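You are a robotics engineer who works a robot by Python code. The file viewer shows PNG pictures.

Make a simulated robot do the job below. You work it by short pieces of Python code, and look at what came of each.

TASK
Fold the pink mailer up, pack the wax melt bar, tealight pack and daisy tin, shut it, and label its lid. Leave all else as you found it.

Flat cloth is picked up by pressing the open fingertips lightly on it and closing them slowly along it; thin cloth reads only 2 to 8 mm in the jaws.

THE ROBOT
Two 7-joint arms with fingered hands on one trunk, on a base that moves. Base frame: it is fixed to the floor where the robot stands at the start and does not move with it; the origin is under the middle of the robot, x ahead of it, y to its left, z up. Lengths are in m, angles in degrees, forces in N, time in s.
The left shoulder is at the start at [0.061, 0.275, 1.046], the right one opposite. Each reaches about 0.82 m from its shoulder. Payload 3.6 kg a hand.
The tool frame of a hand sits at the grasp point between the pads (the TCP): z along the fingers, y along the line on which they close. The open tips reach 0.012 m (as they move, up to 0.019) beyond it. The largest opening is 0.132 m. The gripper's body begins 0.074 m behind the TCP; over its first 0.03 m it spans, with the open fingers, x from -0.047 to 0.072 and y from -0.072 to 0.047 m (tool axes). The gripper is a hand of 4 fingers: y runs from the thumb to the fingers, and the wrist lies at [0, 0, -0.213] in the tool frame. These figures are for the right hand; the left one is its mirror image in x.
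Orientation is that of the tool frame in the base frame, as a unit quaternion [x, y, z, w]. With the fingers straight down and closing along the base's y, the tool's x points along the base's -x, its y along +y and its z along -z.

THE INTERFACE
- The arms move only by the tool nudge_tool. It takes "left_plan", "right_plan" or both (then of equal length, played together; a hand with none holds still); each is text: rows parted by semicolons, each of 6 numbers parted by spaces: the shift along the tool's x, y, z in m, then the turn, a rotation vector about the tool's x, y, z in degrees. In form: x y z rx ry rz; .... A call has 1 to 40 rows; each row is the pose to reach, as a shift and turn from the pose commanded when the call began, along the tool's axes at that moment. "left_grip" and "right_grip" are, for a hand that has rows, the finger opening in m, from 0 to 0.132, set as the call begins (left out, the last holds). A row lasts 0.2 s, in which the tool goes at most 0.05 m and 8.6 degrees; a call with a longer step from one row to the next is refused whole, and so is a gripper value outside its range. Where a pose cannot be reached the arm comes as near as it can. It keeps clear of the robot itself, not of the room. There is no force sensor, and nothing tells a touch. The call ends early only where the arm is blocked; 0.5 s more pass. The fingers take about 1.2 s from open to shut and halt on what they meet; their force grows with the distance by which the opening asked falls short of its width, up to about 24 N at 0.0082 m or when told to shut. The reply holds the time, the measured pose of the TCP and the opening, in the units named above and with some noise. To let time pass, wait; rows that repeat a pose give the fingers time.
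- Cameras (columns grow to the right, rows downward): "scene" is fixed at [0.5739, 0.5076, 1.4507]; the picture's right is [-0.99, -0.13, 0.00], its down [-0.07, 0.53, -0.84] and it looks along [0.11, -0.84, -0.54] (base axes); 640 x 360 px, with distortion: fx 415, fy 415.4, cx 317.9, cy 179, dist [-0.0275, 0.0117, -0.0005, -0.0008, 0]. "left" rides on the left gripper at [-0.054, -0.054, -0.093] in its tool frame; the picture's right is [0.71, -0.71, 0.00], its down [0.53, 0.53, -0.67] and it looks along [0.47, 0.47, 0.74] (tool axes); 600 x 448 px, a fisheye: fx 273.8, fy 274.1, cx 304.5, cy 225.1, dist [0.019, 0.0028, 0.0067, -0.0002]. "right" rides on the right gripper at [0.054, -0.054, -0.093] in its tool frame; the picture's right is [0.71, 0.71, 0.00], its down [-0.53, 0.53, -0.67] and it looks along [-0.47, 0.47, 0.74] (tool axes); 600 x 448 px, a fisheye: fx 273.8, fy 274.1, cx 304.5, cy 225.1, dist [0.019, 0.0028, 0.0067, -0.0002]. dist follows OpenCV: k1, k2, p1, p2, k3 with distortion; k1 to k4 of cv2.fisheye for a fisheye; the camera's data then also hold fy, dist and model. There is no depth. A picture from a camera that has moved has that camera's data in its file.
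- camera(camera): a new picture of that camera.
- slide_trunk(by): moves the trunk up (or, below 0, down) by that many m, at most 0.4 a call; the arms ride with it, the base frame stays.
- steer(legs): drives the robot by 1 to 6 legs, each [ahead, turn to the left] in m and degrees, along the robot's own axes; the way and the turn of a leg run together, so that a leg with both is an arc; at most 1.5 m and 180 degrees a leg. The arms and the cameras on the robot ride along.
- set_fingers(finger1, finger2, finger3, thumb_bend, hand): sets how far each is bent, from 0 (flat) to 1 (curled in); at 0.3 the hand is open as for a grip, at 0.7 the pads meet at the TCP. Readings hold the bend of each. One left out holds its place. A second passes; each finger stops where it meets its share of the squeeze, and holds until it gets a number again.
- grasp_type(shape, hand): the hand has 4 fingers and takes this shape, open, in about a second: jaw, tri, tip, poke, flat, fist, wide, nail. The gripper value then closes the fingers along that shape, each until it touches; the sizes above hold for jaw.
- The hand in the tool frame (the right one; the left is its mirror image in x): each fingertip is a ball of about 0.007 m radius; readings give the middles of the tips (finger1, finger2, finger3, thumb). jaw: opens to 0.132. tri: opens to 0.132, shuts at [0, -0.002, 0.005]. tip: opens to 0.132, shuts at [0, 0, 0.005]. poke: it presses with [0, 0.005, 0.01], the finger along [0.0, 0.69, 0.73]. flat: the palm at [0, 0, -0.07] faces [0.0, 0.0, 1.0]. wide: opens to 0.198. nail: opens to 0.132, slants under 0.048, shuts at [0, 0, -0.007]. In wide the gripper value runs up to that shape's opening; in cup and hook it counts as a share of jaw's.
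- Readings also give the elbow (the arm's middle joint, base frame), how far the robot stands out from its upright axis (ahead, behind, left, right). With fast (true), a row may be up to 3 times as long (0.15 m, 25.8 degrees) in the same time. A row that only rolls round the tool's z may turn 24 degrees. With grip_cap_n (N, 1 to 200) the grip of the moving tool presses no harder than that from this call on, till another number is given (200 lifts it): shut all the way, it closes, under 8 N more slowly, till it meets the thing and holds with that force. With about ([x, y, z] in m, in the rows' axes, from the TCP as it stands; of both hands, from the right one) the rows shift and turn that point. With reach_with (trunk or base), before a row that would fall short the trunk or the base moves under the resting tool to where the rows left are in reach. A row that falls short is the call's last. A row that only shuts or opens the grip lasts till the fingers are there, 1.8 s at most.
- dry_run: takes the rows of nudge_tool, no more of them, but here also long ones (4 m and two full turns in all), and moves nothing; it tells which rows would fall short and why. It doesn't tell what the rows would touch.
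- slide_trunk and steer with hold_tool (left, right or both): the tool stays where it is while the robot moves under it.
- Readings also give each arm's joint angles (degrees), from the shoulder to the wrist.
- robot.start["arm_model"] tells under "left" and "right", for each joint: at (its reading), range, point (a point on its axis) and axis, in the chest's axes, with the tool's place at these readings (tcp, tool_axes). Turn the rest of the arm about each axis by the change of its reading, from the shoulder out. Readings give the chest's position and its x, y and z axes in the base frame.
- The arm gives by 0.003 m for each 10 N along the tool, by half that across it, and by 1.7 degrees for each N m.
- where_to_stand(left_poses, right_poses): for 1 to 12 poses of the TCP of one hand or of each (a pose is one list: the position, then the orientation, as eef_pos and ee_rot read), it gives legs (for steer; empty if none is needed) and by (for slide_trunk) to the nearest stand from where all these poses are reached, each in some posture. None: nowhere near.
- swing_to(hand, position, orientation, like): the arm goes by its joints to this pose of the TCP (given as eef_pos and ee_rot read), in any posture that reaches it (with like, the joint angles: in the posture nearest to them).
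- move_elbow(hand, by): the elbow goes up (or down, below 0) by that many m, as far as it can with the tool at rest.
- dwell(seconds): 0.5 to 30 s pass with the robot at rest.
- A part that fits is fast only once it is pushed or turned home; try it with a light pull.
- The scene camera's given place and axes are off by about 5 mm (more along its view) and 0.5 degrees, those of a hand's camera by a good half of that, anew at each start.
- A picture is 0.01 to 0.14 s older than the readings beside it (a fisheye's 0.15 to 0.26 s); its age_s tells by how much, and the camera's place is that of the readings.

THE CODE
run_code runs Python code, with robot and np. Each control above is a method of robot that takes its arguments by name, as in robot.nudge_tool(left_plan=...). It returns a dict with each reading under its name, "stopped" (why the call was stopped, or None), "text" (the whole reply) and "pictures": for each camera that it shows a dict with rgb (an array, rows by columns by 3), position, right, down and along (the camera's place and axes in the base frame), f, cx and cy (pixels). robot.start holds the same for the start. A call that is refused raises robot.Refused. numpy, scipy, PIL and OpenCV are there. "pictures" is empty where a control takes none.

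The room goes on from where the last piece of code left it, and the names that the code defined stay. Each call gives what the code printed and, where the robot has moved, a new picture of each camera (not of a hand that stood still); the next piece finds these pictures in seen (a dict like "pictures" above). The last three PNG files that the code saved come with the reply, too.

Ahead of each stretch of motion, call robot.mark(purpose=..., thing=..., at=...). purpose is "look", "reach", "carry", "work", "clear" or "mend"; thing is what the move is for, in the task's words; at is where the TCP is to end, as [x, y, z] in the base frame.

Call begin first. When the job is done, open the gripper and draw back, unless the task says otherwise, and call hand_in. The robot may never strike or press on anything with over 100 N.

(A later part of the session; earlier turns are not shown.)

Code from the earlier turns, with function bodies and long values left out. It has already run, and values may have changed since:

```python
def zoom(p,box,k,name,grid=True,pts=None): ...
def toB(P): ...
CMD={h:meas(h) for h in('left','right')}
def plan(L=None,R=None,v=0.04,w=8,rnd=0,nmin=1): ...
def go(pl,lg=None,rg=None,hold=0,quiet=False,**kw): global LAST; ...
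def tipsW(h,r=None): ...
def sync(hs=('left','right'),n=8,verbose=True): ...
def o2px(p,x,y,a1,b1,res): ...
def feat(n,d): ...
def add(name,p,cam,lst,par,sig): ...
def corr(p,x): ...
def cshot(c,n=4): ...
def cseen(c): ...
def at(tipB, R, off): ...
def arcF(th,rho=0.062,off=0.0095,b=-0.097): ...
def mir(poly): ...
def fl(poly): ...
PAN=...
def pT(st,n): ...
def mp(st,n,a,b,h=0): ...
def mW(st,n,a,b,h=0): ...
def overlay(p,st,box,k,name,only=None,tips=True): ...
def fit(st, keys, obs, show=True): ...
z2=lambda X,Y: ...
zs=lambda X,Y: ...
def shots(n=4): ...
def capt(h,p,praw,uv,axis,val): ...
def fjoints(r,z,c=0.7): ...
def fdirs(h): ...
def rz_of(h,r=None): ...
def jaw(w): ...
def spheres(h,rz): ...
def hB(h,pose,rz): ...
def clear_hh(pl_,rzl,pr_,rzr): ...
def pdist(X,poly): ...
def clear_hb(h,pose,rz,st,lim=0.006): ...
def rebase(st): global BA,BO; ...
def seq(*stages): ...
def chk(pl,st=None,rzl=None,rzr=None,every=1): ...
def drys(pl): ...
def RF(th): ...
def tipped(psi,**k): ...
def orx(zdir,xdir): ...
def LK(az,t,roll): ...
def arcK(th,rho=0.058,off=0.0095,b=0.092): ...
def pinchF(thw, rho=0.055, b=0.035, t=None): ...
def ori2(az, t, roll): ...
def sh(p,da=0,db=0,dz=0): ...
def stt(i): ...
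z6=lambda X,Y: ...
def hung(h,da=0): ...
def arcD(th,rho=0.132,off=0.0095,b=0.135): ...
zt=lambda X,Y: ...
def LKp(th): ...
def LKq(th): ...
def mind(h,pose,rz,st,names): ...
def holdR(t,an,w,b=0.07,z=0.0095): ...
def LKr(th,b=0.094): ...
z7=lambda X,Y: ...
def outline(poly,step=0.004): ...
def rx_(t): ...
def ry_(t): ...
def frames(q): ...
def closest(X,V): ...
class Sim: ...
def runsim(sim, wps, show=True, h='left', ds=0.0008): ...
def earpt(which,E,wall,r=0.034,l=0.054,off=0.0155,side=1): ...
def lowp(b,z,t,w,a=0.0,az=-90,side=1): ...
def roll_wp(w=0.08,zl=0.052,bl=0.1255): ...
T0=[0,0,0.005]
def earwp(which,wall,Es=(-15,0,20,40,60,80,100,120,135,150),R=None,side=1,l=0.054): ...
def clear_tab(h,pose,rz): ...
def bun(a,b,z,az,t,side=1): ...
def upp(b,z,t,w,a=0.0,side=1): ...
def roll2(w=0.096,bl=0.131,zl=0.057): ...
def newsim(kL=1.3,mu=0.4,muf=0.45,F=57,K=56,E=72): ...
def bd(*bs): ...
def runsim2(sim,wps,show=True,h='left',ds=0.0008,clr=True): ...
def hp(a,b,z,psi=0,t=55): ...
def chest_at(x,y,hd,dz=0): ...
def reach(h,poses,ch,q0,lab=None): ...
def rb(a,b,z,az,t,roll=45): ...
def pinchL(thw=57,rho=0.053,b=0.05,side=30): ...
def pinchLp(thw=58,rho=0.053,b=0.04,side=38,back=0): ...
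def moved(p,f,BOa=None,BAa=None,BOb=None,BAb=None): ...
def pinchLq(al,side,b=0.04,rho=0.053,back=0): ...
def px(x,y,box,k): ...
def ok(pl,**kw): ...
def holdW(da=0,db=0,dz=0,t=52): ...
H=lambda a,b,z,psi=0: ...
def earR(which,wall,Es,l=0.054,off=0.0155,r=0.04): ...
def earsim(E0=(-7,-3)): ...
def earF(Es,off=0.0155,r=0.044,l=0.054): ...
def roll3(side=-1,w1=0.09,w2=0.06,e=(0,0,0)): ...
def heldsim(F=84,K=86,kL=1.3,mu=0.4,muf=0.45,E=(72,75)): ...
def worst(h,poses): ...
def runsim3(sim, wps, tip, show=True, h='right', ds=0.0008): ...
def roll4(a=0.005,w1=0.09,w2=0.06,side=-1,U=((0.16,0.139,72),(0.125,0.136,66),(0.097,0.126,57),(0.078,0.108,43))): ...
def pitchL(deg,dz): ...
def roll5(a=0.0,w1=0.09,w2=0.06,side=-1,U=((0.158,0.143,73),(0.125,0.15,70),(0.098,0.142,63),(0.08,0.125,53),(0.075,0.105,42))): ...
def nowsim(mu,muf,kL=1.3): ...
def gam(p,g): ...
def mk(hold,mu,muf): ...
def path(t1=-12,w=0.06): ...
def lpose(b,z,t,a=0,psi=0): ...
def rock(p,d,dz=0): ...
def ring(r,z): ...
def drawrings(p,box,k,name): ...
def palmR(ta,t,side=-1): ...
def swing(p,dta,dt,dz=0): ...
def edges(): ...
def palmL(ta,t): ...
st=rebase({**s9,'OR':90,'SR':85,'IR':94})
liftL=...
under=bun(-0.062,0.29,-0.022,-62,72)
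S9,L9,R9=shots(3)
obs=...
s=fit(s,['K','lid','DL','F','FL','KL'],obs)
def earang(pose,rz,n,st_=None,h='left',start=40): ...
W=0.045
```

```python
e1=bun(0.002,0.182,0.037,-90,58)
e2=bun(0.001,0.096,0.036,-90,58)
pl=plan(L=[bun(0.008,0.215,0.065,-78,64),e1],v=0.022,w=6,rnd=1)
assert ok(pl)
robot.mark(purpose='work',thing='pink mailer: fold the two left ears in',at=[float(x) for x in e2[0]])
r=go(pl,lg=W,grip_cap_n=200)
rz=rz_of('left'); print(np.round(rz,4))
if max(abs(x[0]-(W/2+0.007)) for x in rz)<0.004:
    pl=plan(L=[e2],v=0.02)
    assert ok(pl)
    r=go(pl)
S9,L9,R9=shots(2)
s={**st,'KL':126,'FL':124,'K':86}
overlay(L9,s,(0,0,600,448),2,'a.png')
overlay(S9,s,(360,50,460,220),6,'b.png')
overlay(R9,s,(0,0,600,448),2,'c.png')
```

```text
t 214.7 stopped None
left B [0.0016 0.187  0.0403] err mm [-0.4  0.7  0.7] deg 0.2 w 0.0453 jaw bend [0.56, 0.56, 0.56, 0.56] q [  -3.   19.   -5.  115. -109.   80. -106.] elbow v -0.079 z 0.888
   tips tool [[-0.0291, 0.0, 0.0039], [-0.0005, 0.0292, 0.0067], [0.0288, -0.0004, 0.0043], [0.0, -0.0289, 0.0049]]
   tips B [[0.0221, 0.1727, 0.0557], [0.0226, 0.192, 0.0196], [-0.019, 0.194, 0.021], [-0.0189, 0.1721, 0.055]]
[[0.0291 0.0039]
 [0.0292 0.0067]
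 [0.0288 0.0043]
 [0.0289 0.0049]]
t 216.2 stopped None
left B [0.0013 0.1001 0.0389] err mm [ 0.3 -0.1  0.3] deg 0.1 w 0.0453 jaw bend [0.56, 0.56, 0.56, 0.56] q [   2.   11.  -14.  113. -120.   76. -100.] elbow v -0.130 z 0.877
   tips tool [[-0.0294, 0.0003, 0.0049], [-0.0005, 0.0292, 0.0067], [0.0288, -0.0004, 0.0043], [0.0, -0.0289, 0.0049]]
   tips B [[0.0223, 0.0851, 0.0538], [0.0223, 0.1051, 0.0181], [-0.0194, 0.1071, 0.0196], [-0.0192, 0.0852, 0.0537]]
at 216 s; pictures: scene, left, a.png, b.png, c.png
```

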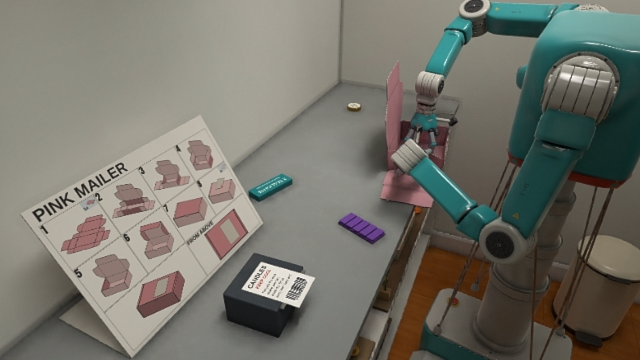

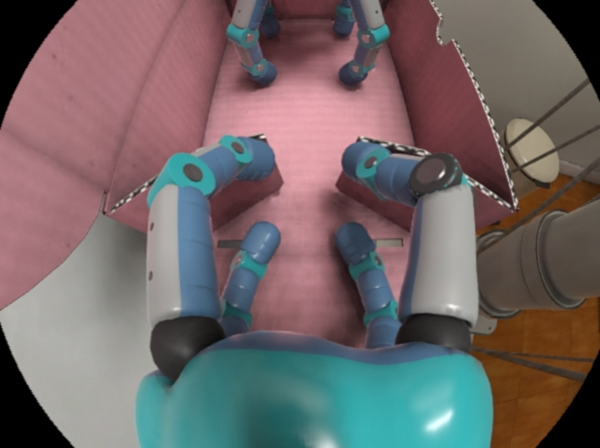

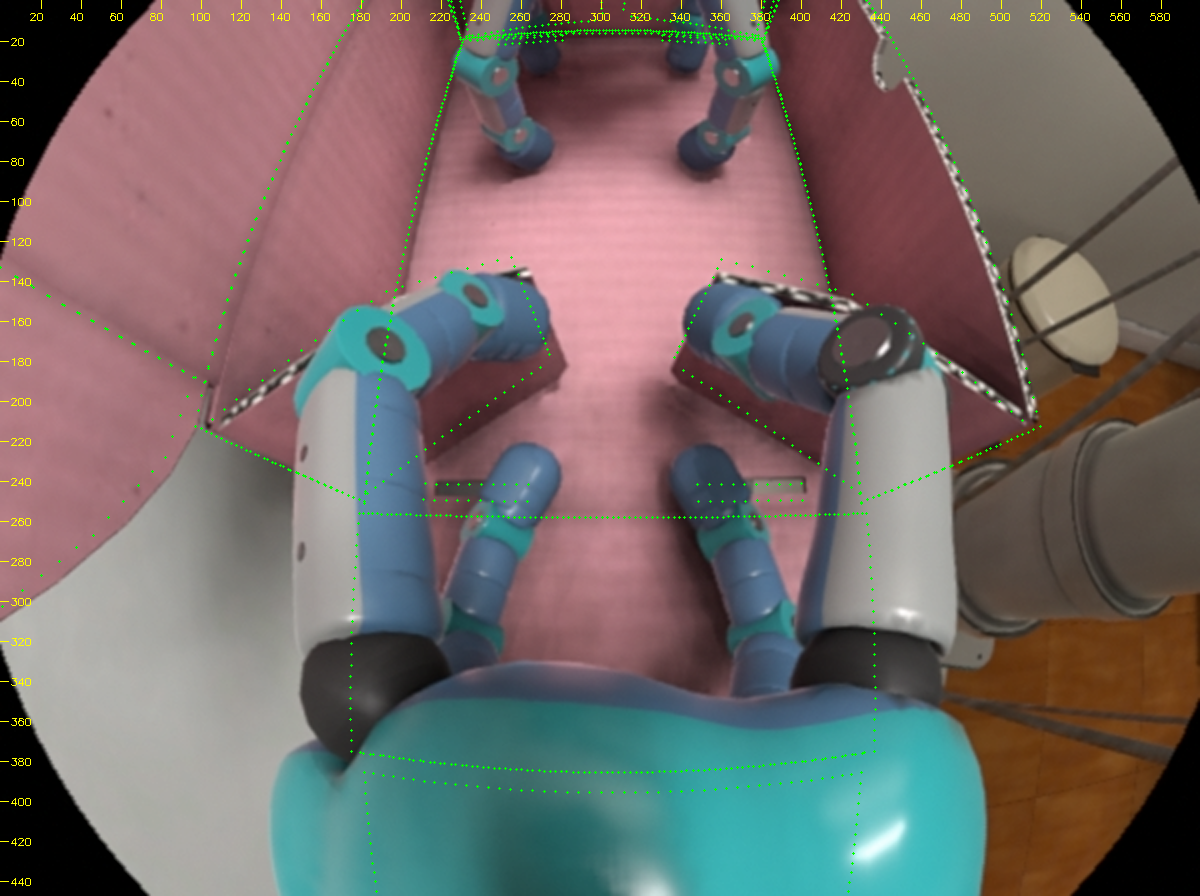

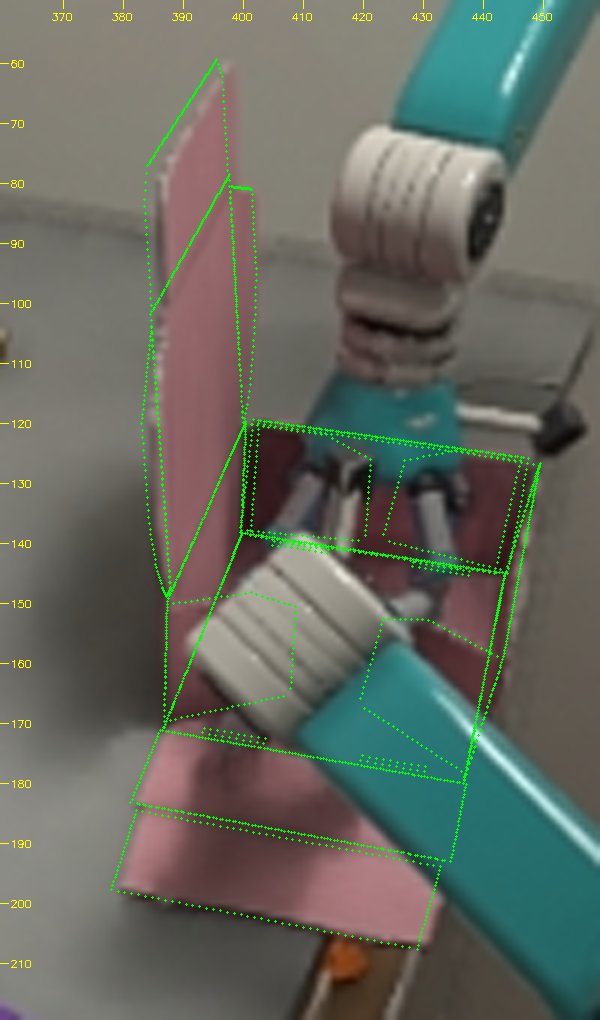

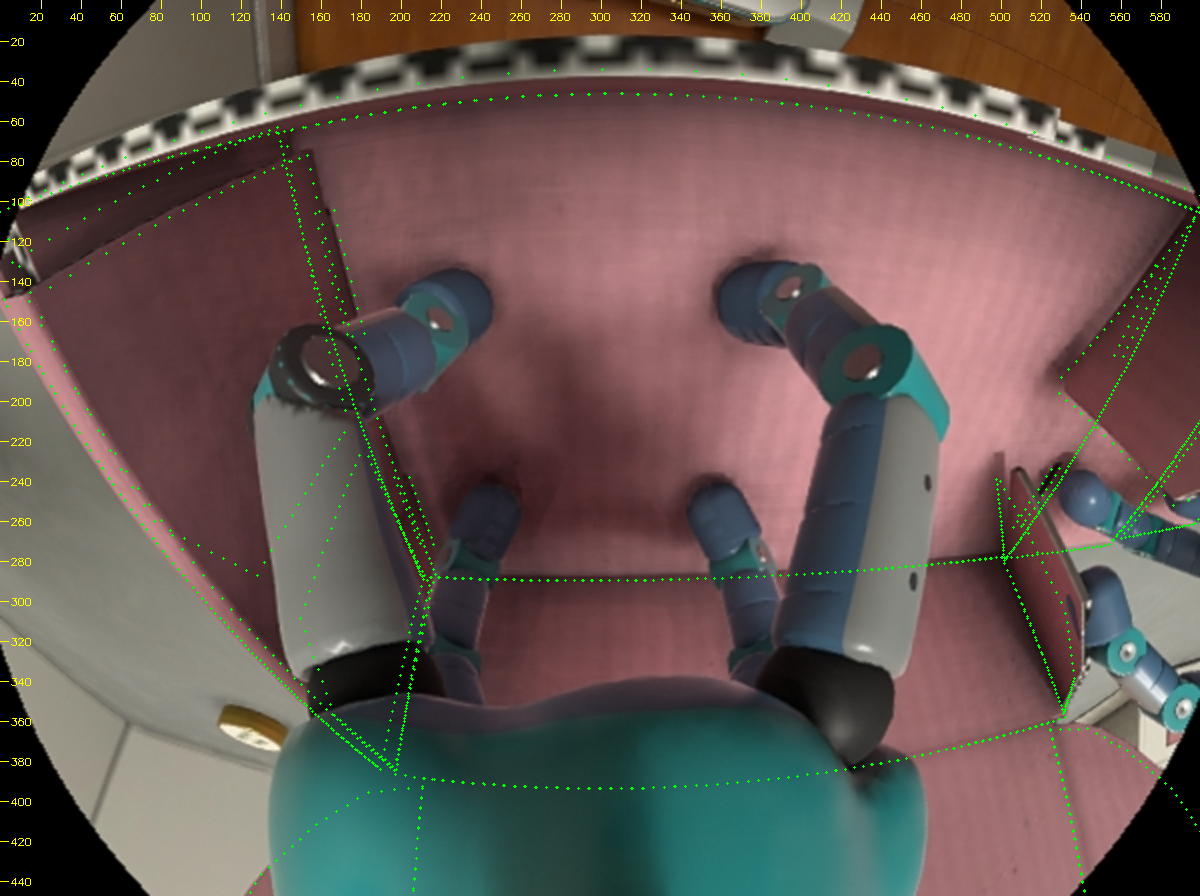

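```python
e3=bun(0.001,0.087,0.033,-90,58)
pl=plan(L=[e3],v=0.005)
assert ok(pl)
r=go(pl)
S9,L9,R9=shots(2)
overlay(L9,s,(0,0,600,448),2,'a.png')
overlay(R9,s,(0,0,600,448),2,'c.png')
```

```text
t 217.1 stopped None
left B [0.0016 0.0913 0.0357] err mm [0.6 0.  0.1] deg 0.1 w 0.0443 jaw bend [0.56, 0.56, 0.56, 0.56] q [   3.   10.  -15.  112. -121.   76. -100.] elbow v -0.139 z 0.874
   tips tool [[-0.0299, 0.0003, 0.0067], [-0.0005, 0.0292, 0.0067], [0.0288, -0.0004, 0.0043], [0.0, -0.0289, 0.0049]]
   tips B [[0.0229, 0.0745, 0.0499], [0.0226, 0.0963, 0.0149], [-0.0191, 0.0983, 0.0164], [-0.0189, 0.0764, 0.0505]]
at 217 s; pictures: scene, left, a.png, c.png
```

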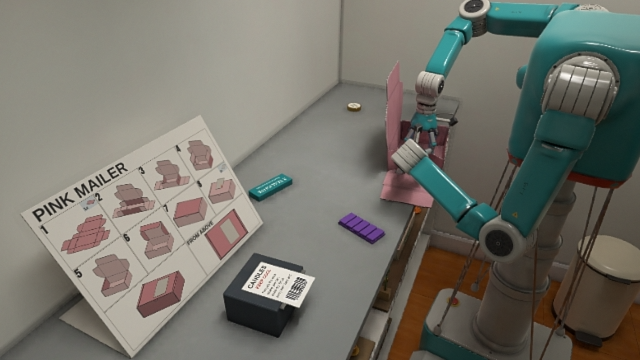

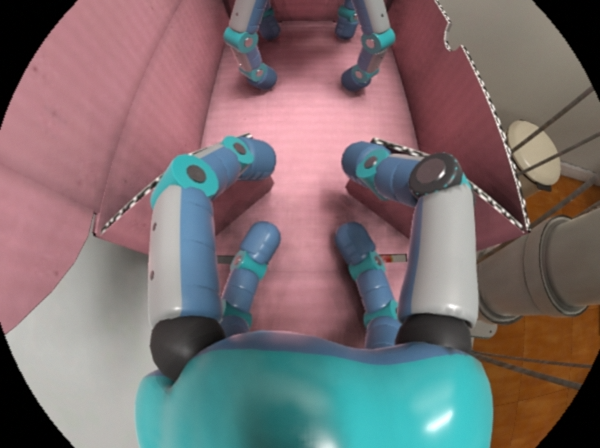

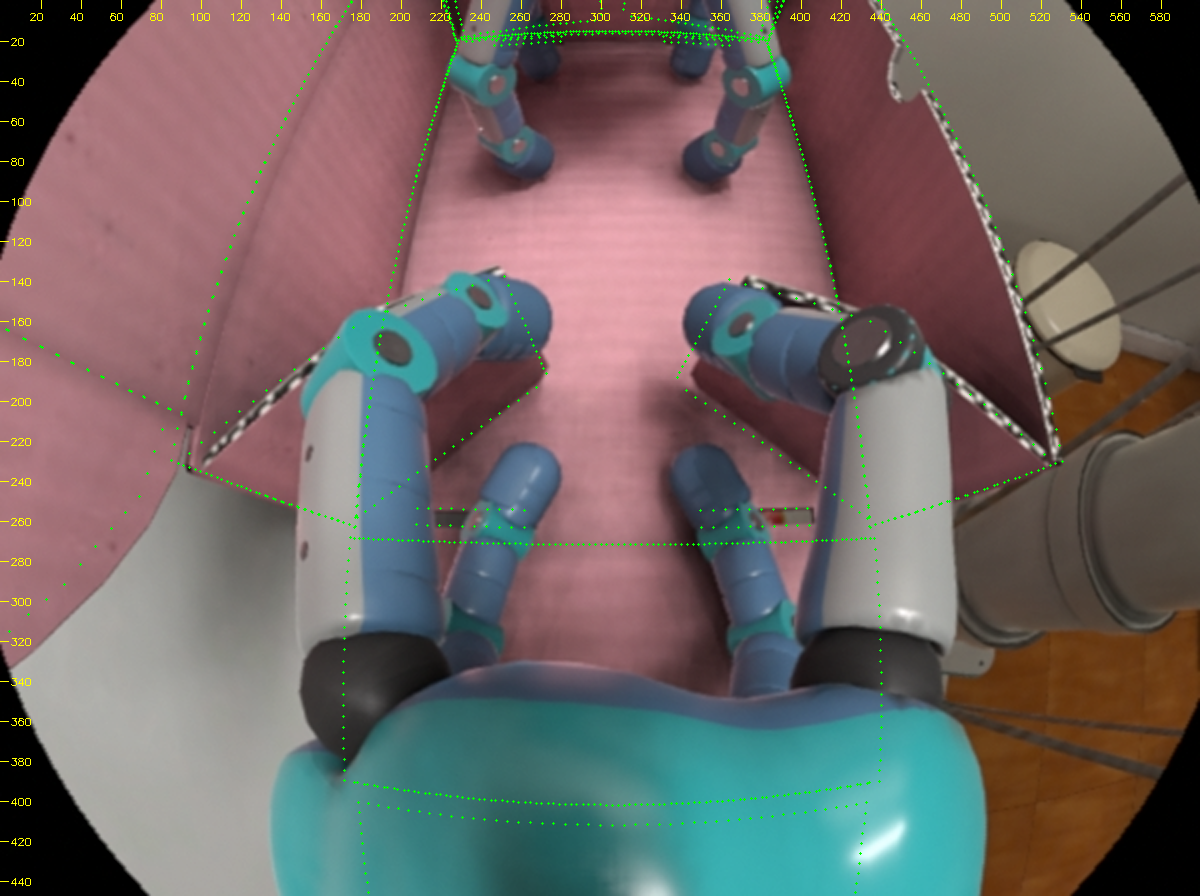

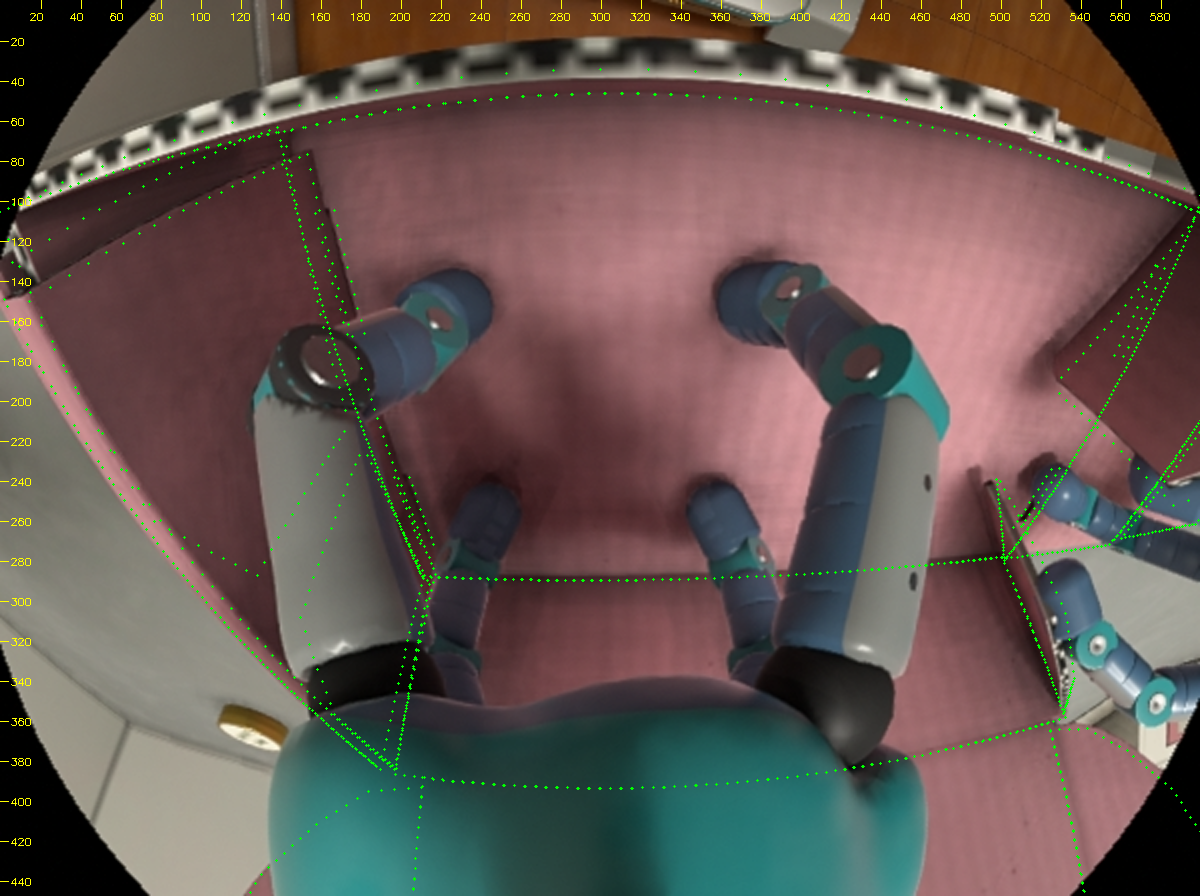

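```python
robot.mark(purpose='reach',thing='pink mailer: left side flap',at=[float(x) for x in under[0]])
b1=bun(0.0,0.175,0.037,-90,58)
pl=plan(L=[b1],v=0.025)
assert ok(pl)
r=go(pl,quiet=True)
S9,L9,R9=shots(2)
Lw2=[bun(-0.02,0.235,0.045,-78,64),bun(-0.062,0.292,0.03,-64,70),under]
pl=plan(L=Lw2,v=0.028,w=6,rnd=1)
for i,p in enumerate(pl['left']):
    f=min(1,max(0,(i-0.5)/3)); rz=jaw(W*(1-f))
    print(i,toB(p[0]).round(3),clear_hb('left',p,rz,st),clear_tab('left',p,rz))
print(ok(pl))
s={**st,'KL':71,'FL':71,'K':86.5}
overlay(L9,s,(0,0,600,448),2,'a.png')
overlay(R9,s,(400,100,600,400),4,'c.png')
```

```text
0 [-0.009  0.205  0.043] [] (0.0138, 'f2m')
1 [-0.019  0.229  0.045] [] (0.0165, 'f2m')
2 [-0.032  0.252  0.043] [] (0.0182, 'f2m')
3 [-0.047  0.274  0.038] [] (0.0198, 'f2m')
4 [-0.059  0.29   0.027] [] (0.0247, 'f2m')
5 [-0.064  0.295  0.006] ['table-f3p -13'] (0.0241, 'f1d')
6 [-0.064  0.294 -0.02 ] ['table-f2p -40'] (0.0209, 'f1m')
True
at 218 s; pictures: scene, left, a.png, c.png
```

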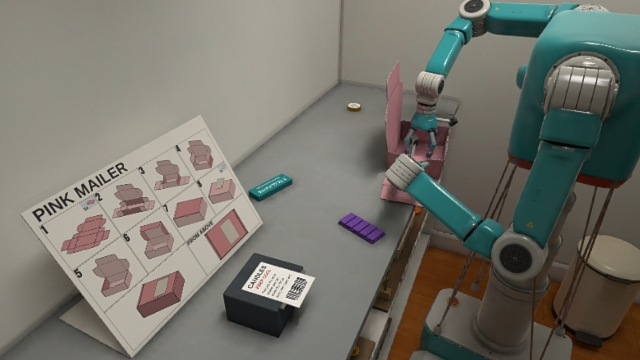

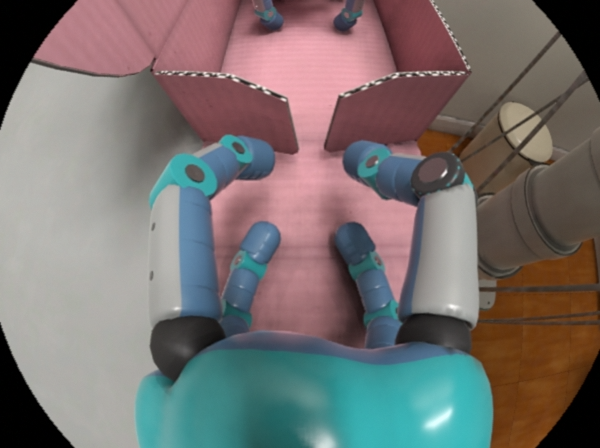

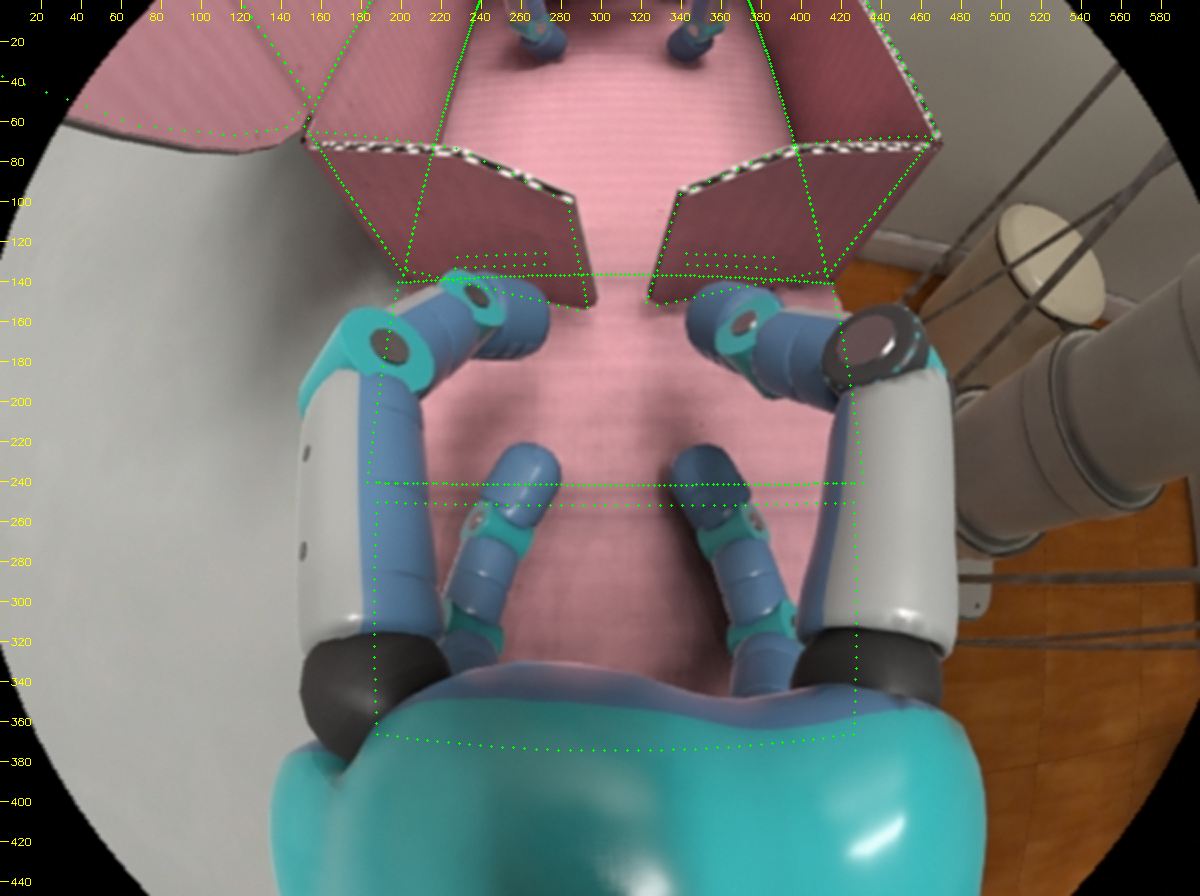

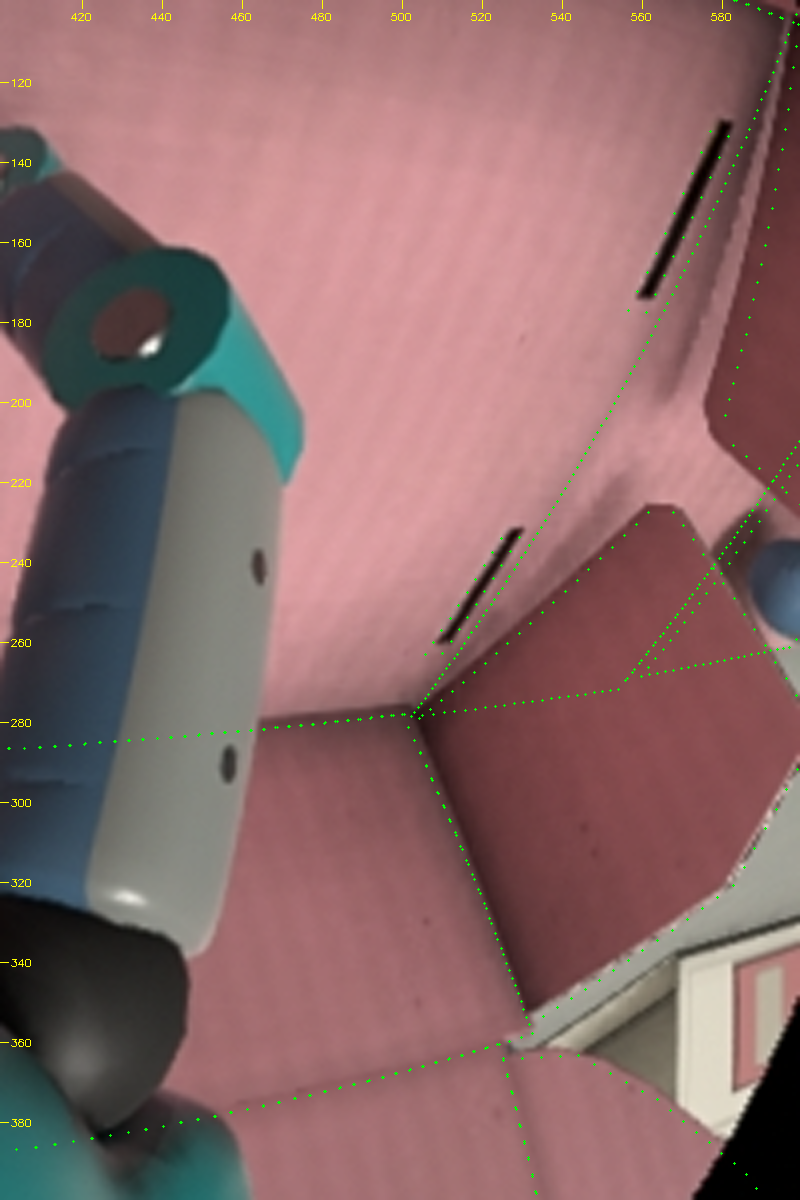

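```python
st.update(KL=71,FL=73,K=87.5)
assert ok(pl)
r=go(pl,lg=0.0)
S9,L9,R9=shots(2)
overlay(L9,st,(0,0,600,448),2,'a.png')
rzb=rz_of('left')
pl=plan(L=[bun(*x) for x in liftL[:5]],v=0.012,w=5,rnd=1)
for i,p in enumerate(pl['left']): print(i,toB(p[0]+p[1]@np.array(T0)).round(3),clear_tab('left',p,rzb))
```

```text
t 220.4 stopped None
left B [-0.065   0.2928 -0.0193] err mm [-0.8 -1.4  1.2] deg 0.4 w 0.0 jaw bend [0.68, 0.68, 0.68, 0.7] q [ -34.    7.   10.  114.  -92.   65. -136.] elbow v -0.127 z 0.916
   tips tool [[-0.0078, -0.0001, 0.0076], [0.0003, 0.0068, 0.0075], [0.008, 0.0006, 0.0072], [0.0002, -0.0068, 0.007]]
   tips B [[-0.0561, 0.2874, -0.0163], [-0.0584, 0.2899, -0.0264], [-0.0674, 0.2859, -0.0273], [-0.0657, 0.2833, -0.017]]
0 [-0.058  0.281 -0.022] (0.0167, 'f1d')
1 [-0.057  0.27  -0.022] (0.014, 'f1d')
2 [-0.056  0.26  -0.02 ] (0.0123, 'f1d')
3 [-0.055  0.254 -0.015] (0.011, 'f1d')
4 [-0.054  0.251 -0.006] (0.0101, 'f1d')
5 [-0.053  0.25   0.005] (0.011, 'f2d')
6 [-0.05   0.248  0.015] (0.0106, 'f2d')
7 [-0.045  0.244  0.023] (0.0126, 'f2m')
8 [-0.038  0.24   0.029] (0.0152, 'f2m')
9 [-0.03   0.236  0.035] (0.0208, 'f2m')
at 221 s; pictures: scene, left, a.png
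```

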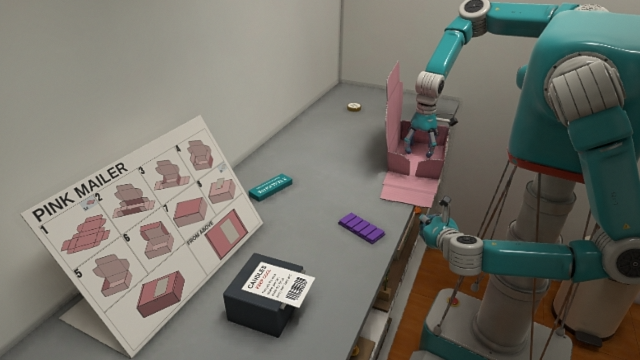

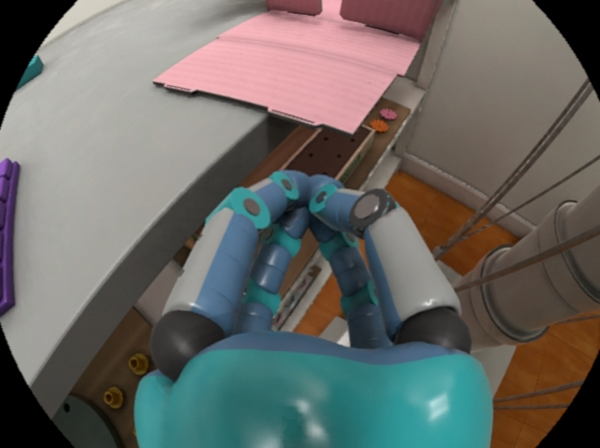

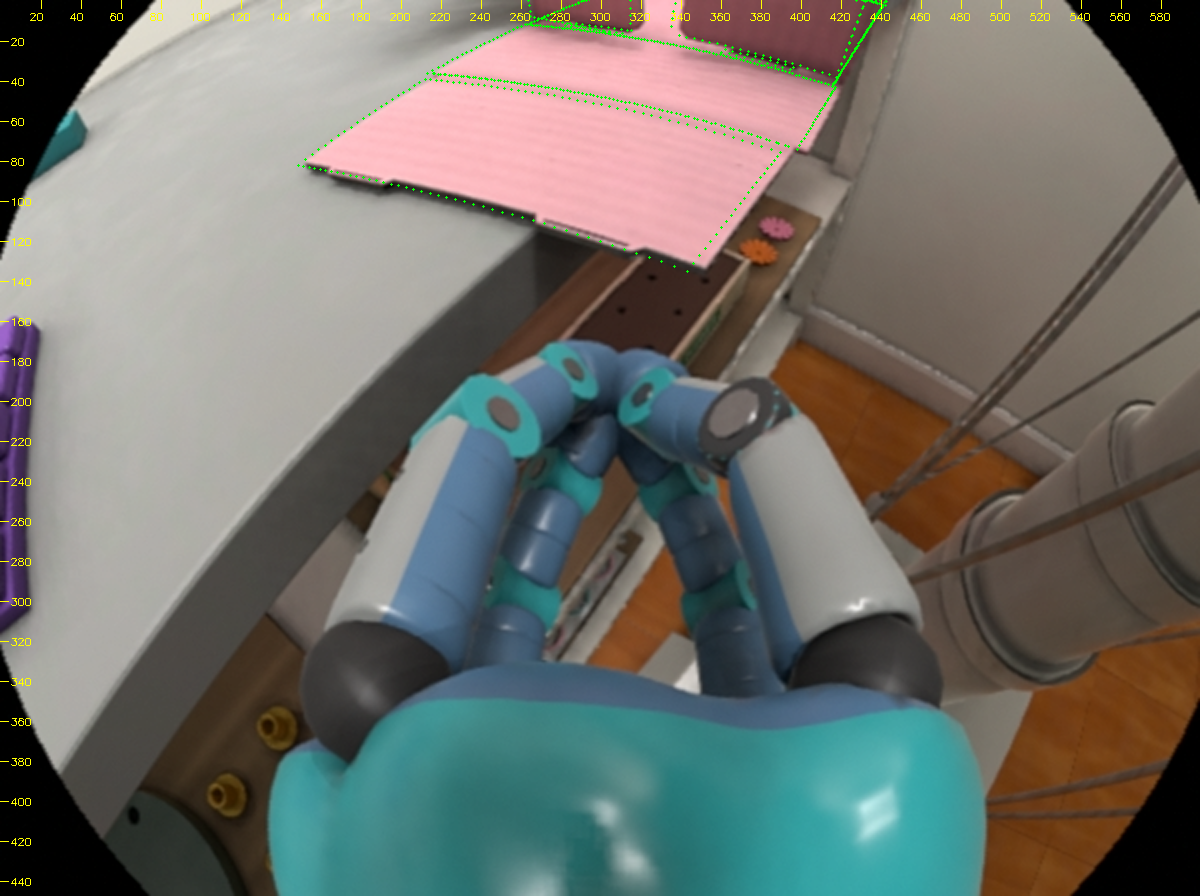

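```python
pl=plan(L=[bun(*x) for x in liftL[:6]],v=0.014,w=5,rnd=1)
assert ok(pl)
robot.mark(purpose='work',thing='pink mailer: raise the left side wall',at=[float(x) for x in bun(*liftL[-1])[0]])
r=go(pl)
S9,L9,R9=shots(2)
s={**st,'OL':30}
overlay(L9,s,(0,0,600,448),2,'a.png')
overlay(S9,s,(360,50,460,220),6,'b.png')
overlay(R9,s,(400,100,600,400),4,'c.png')
```

```text
t 223.7 stopped None
left B [-0.0079  0.2251  0.0526] err mm [0.4 0.4 1.1] deg 0.3 w 0.0 jaw bend [0.7, 0.7, 0.7, 0.7] q [ -11.   17.    4.  112.  -91.   78. -120.] elbow v -0.078 z 0.888
   tips tool [[-0.0062, -0.0001, 0.0067], [0.0, 0.0057, 0.0063], [0.0062, 0.0001, 0.0054], [0.0001, -0.0041, 0.0067]]
   tips B [[-0.0031, 0.2177, 0.0549], [-0.0035, 0.2205, 0.0469], [-0.0119, 0.2209, 0.0468], [-0.0104, 0.2177, 0.0534]]
at 224 s; pictures: scene, left, a.png, b.png, c.png
```

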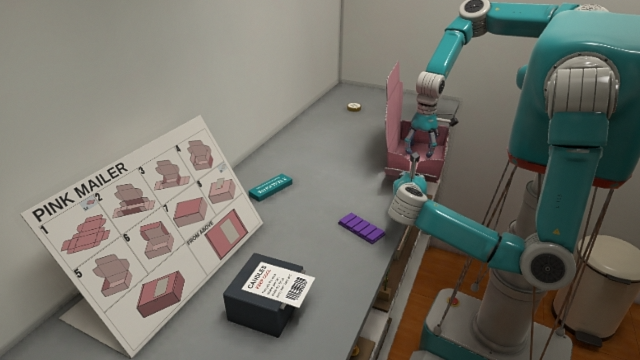

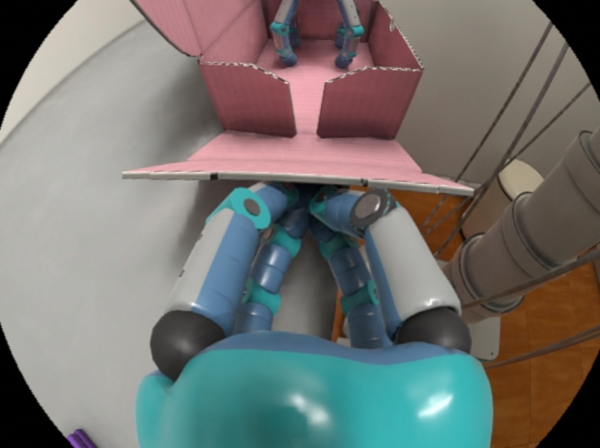

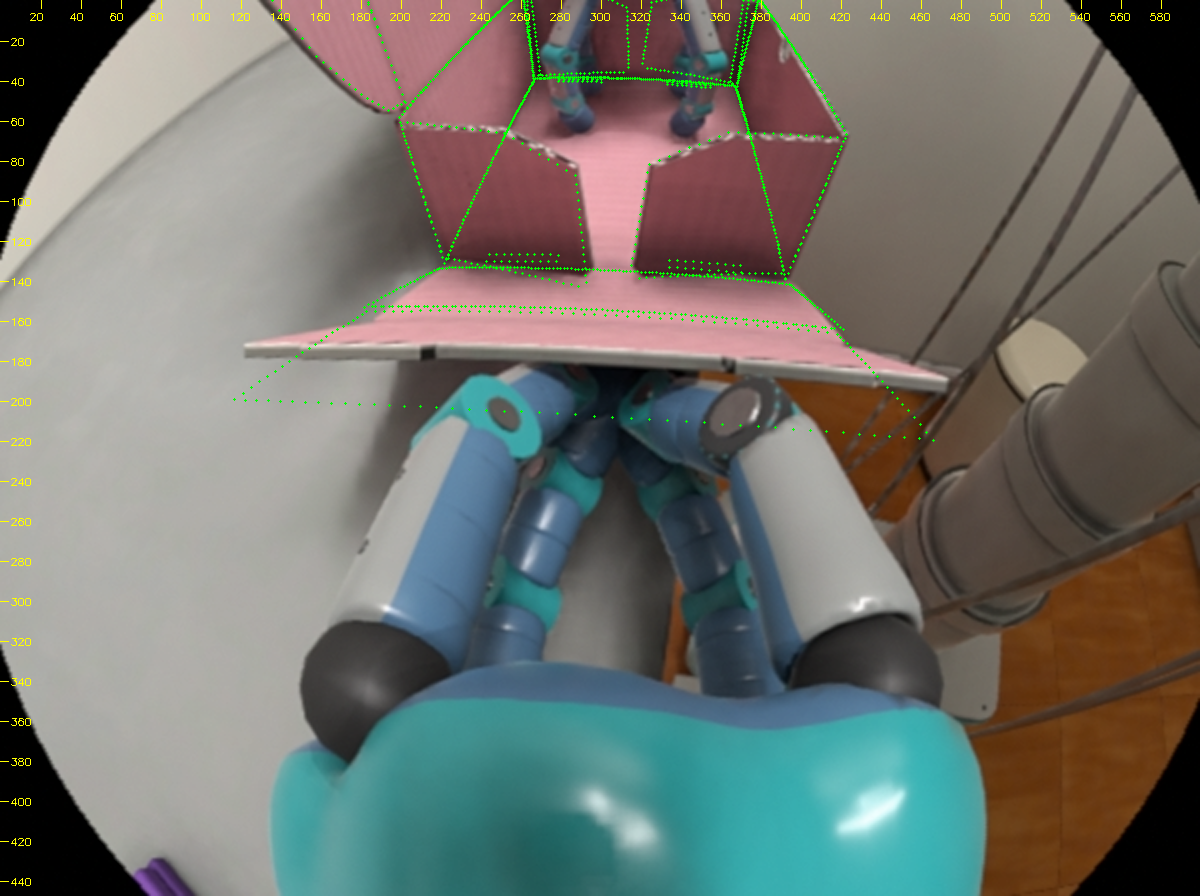

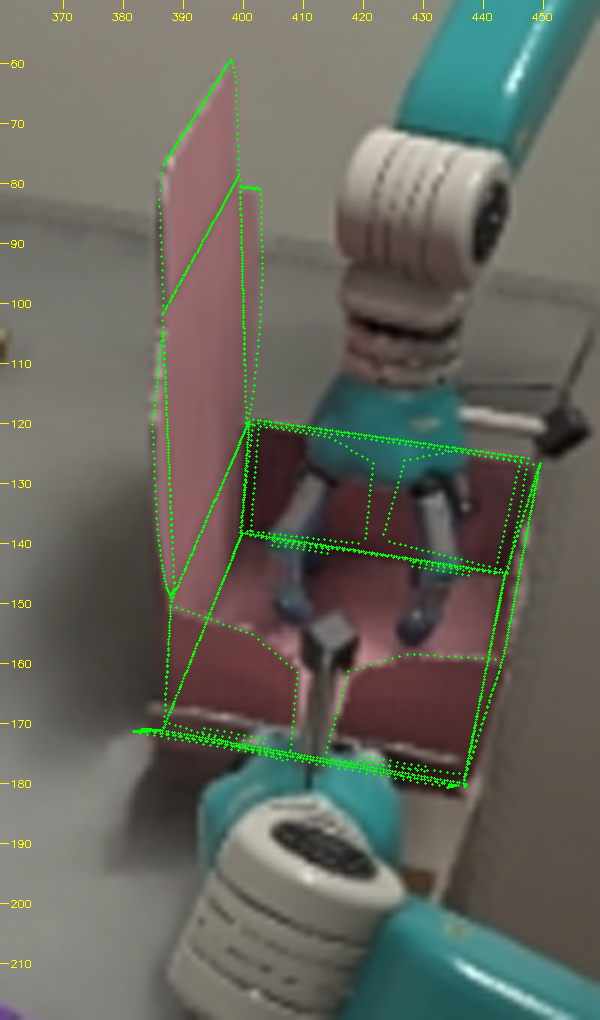

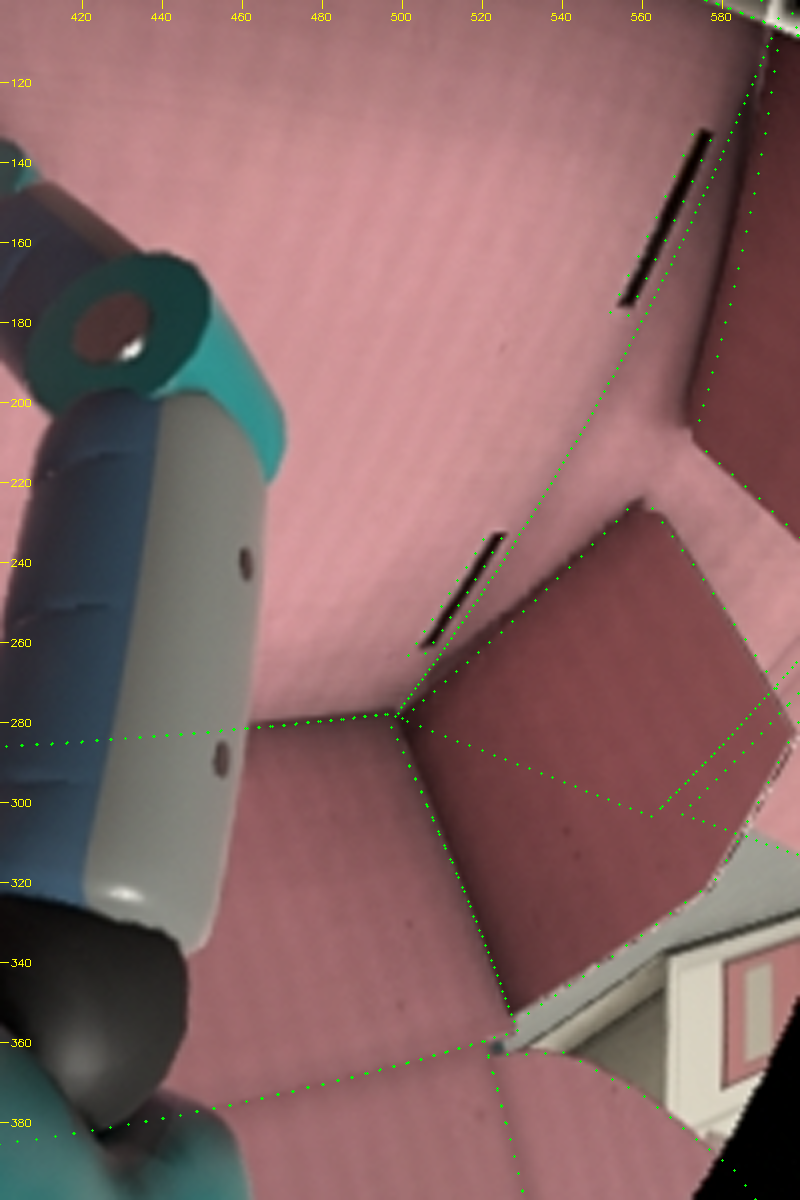

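```python
obs=[(L9,'OL',0.0755,0.1872,(187,161)),(L9,'IL',0.0686,0.262,(122,174)),(L9,'IL',-0.0686,0.262,(474,190)),(L9,'KL',0.081,0.1829,(297,134)),(L9,'KL',0.1278,0.1829,(289,81)),(L9,'FL',-0.081,0.1829,(316,133)),(L9,'FL',-0.1278,0.1829,(324,81)),(L9,'K',0.1453,0.1128,(199,60)),(L9,'F',-0.1453,0.1128,(424,68))]
s=fit({**s,'SL':10,'IL':10},['OL','SL','IL','KL','FL','K','F'],obs)
pl=plan(L=[bun(0,0.203,0.050,-90,74),bun(0,0.186,0.050,-90,74)],v=0.008,w=5,rnd=1)
print(clear_tab('left',pl['left'][-1],rzb))
assert ok(pl)
r=go(pl)
S9,L9,R9=shots(2)
s={**s,'OL':38}
overlay(L9,s,(0,0,600,448),2,'a.png')
overlay(S9,s,(360,50,460,220),6,'b.png')
overlay(R9,s,(0,0,600,448),2,'c.png')
```

```text
{'OL': 25.2, 'SL': -27.6, 'IL': 48.5, 'KL': 76.7, 'FL': 73.8, 'K': 86.6, 'F': 83.3} res [4.2 4.8 5.4 1.1 1.1 1.6 1.1 1.8 1.2]
(0.0312, 'palm')
t 225.2 stopped None
left B [0.0005 0.1938 0.0512] err mm [ 0.5  3.  -0.2] deg 0.2 w 0.0 jaw bend [0.7, 0.7, 0.7, 0.7] q [  -6.   16.    0.  109.  -92.   78. -120.] elbow v -0.088 z 0.884
   tips tool [[-0.0055, 0.0003, 0.0054], [0.0, 0.0057, 0.0063], [0.0062, 0.0001, 0.0054], [0.0001, -0.0041, 0.0067]]
   tips B [[0.0046, 0.1876, 0.0533], [0.0045, 0.1888, 0.0456], [-0.0038, 0.1898, 0.0454], [-0.0025, 0.1866, 0.0521]]
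at 225 s; pictures: scene, left, a.png, b.png, c.png
```

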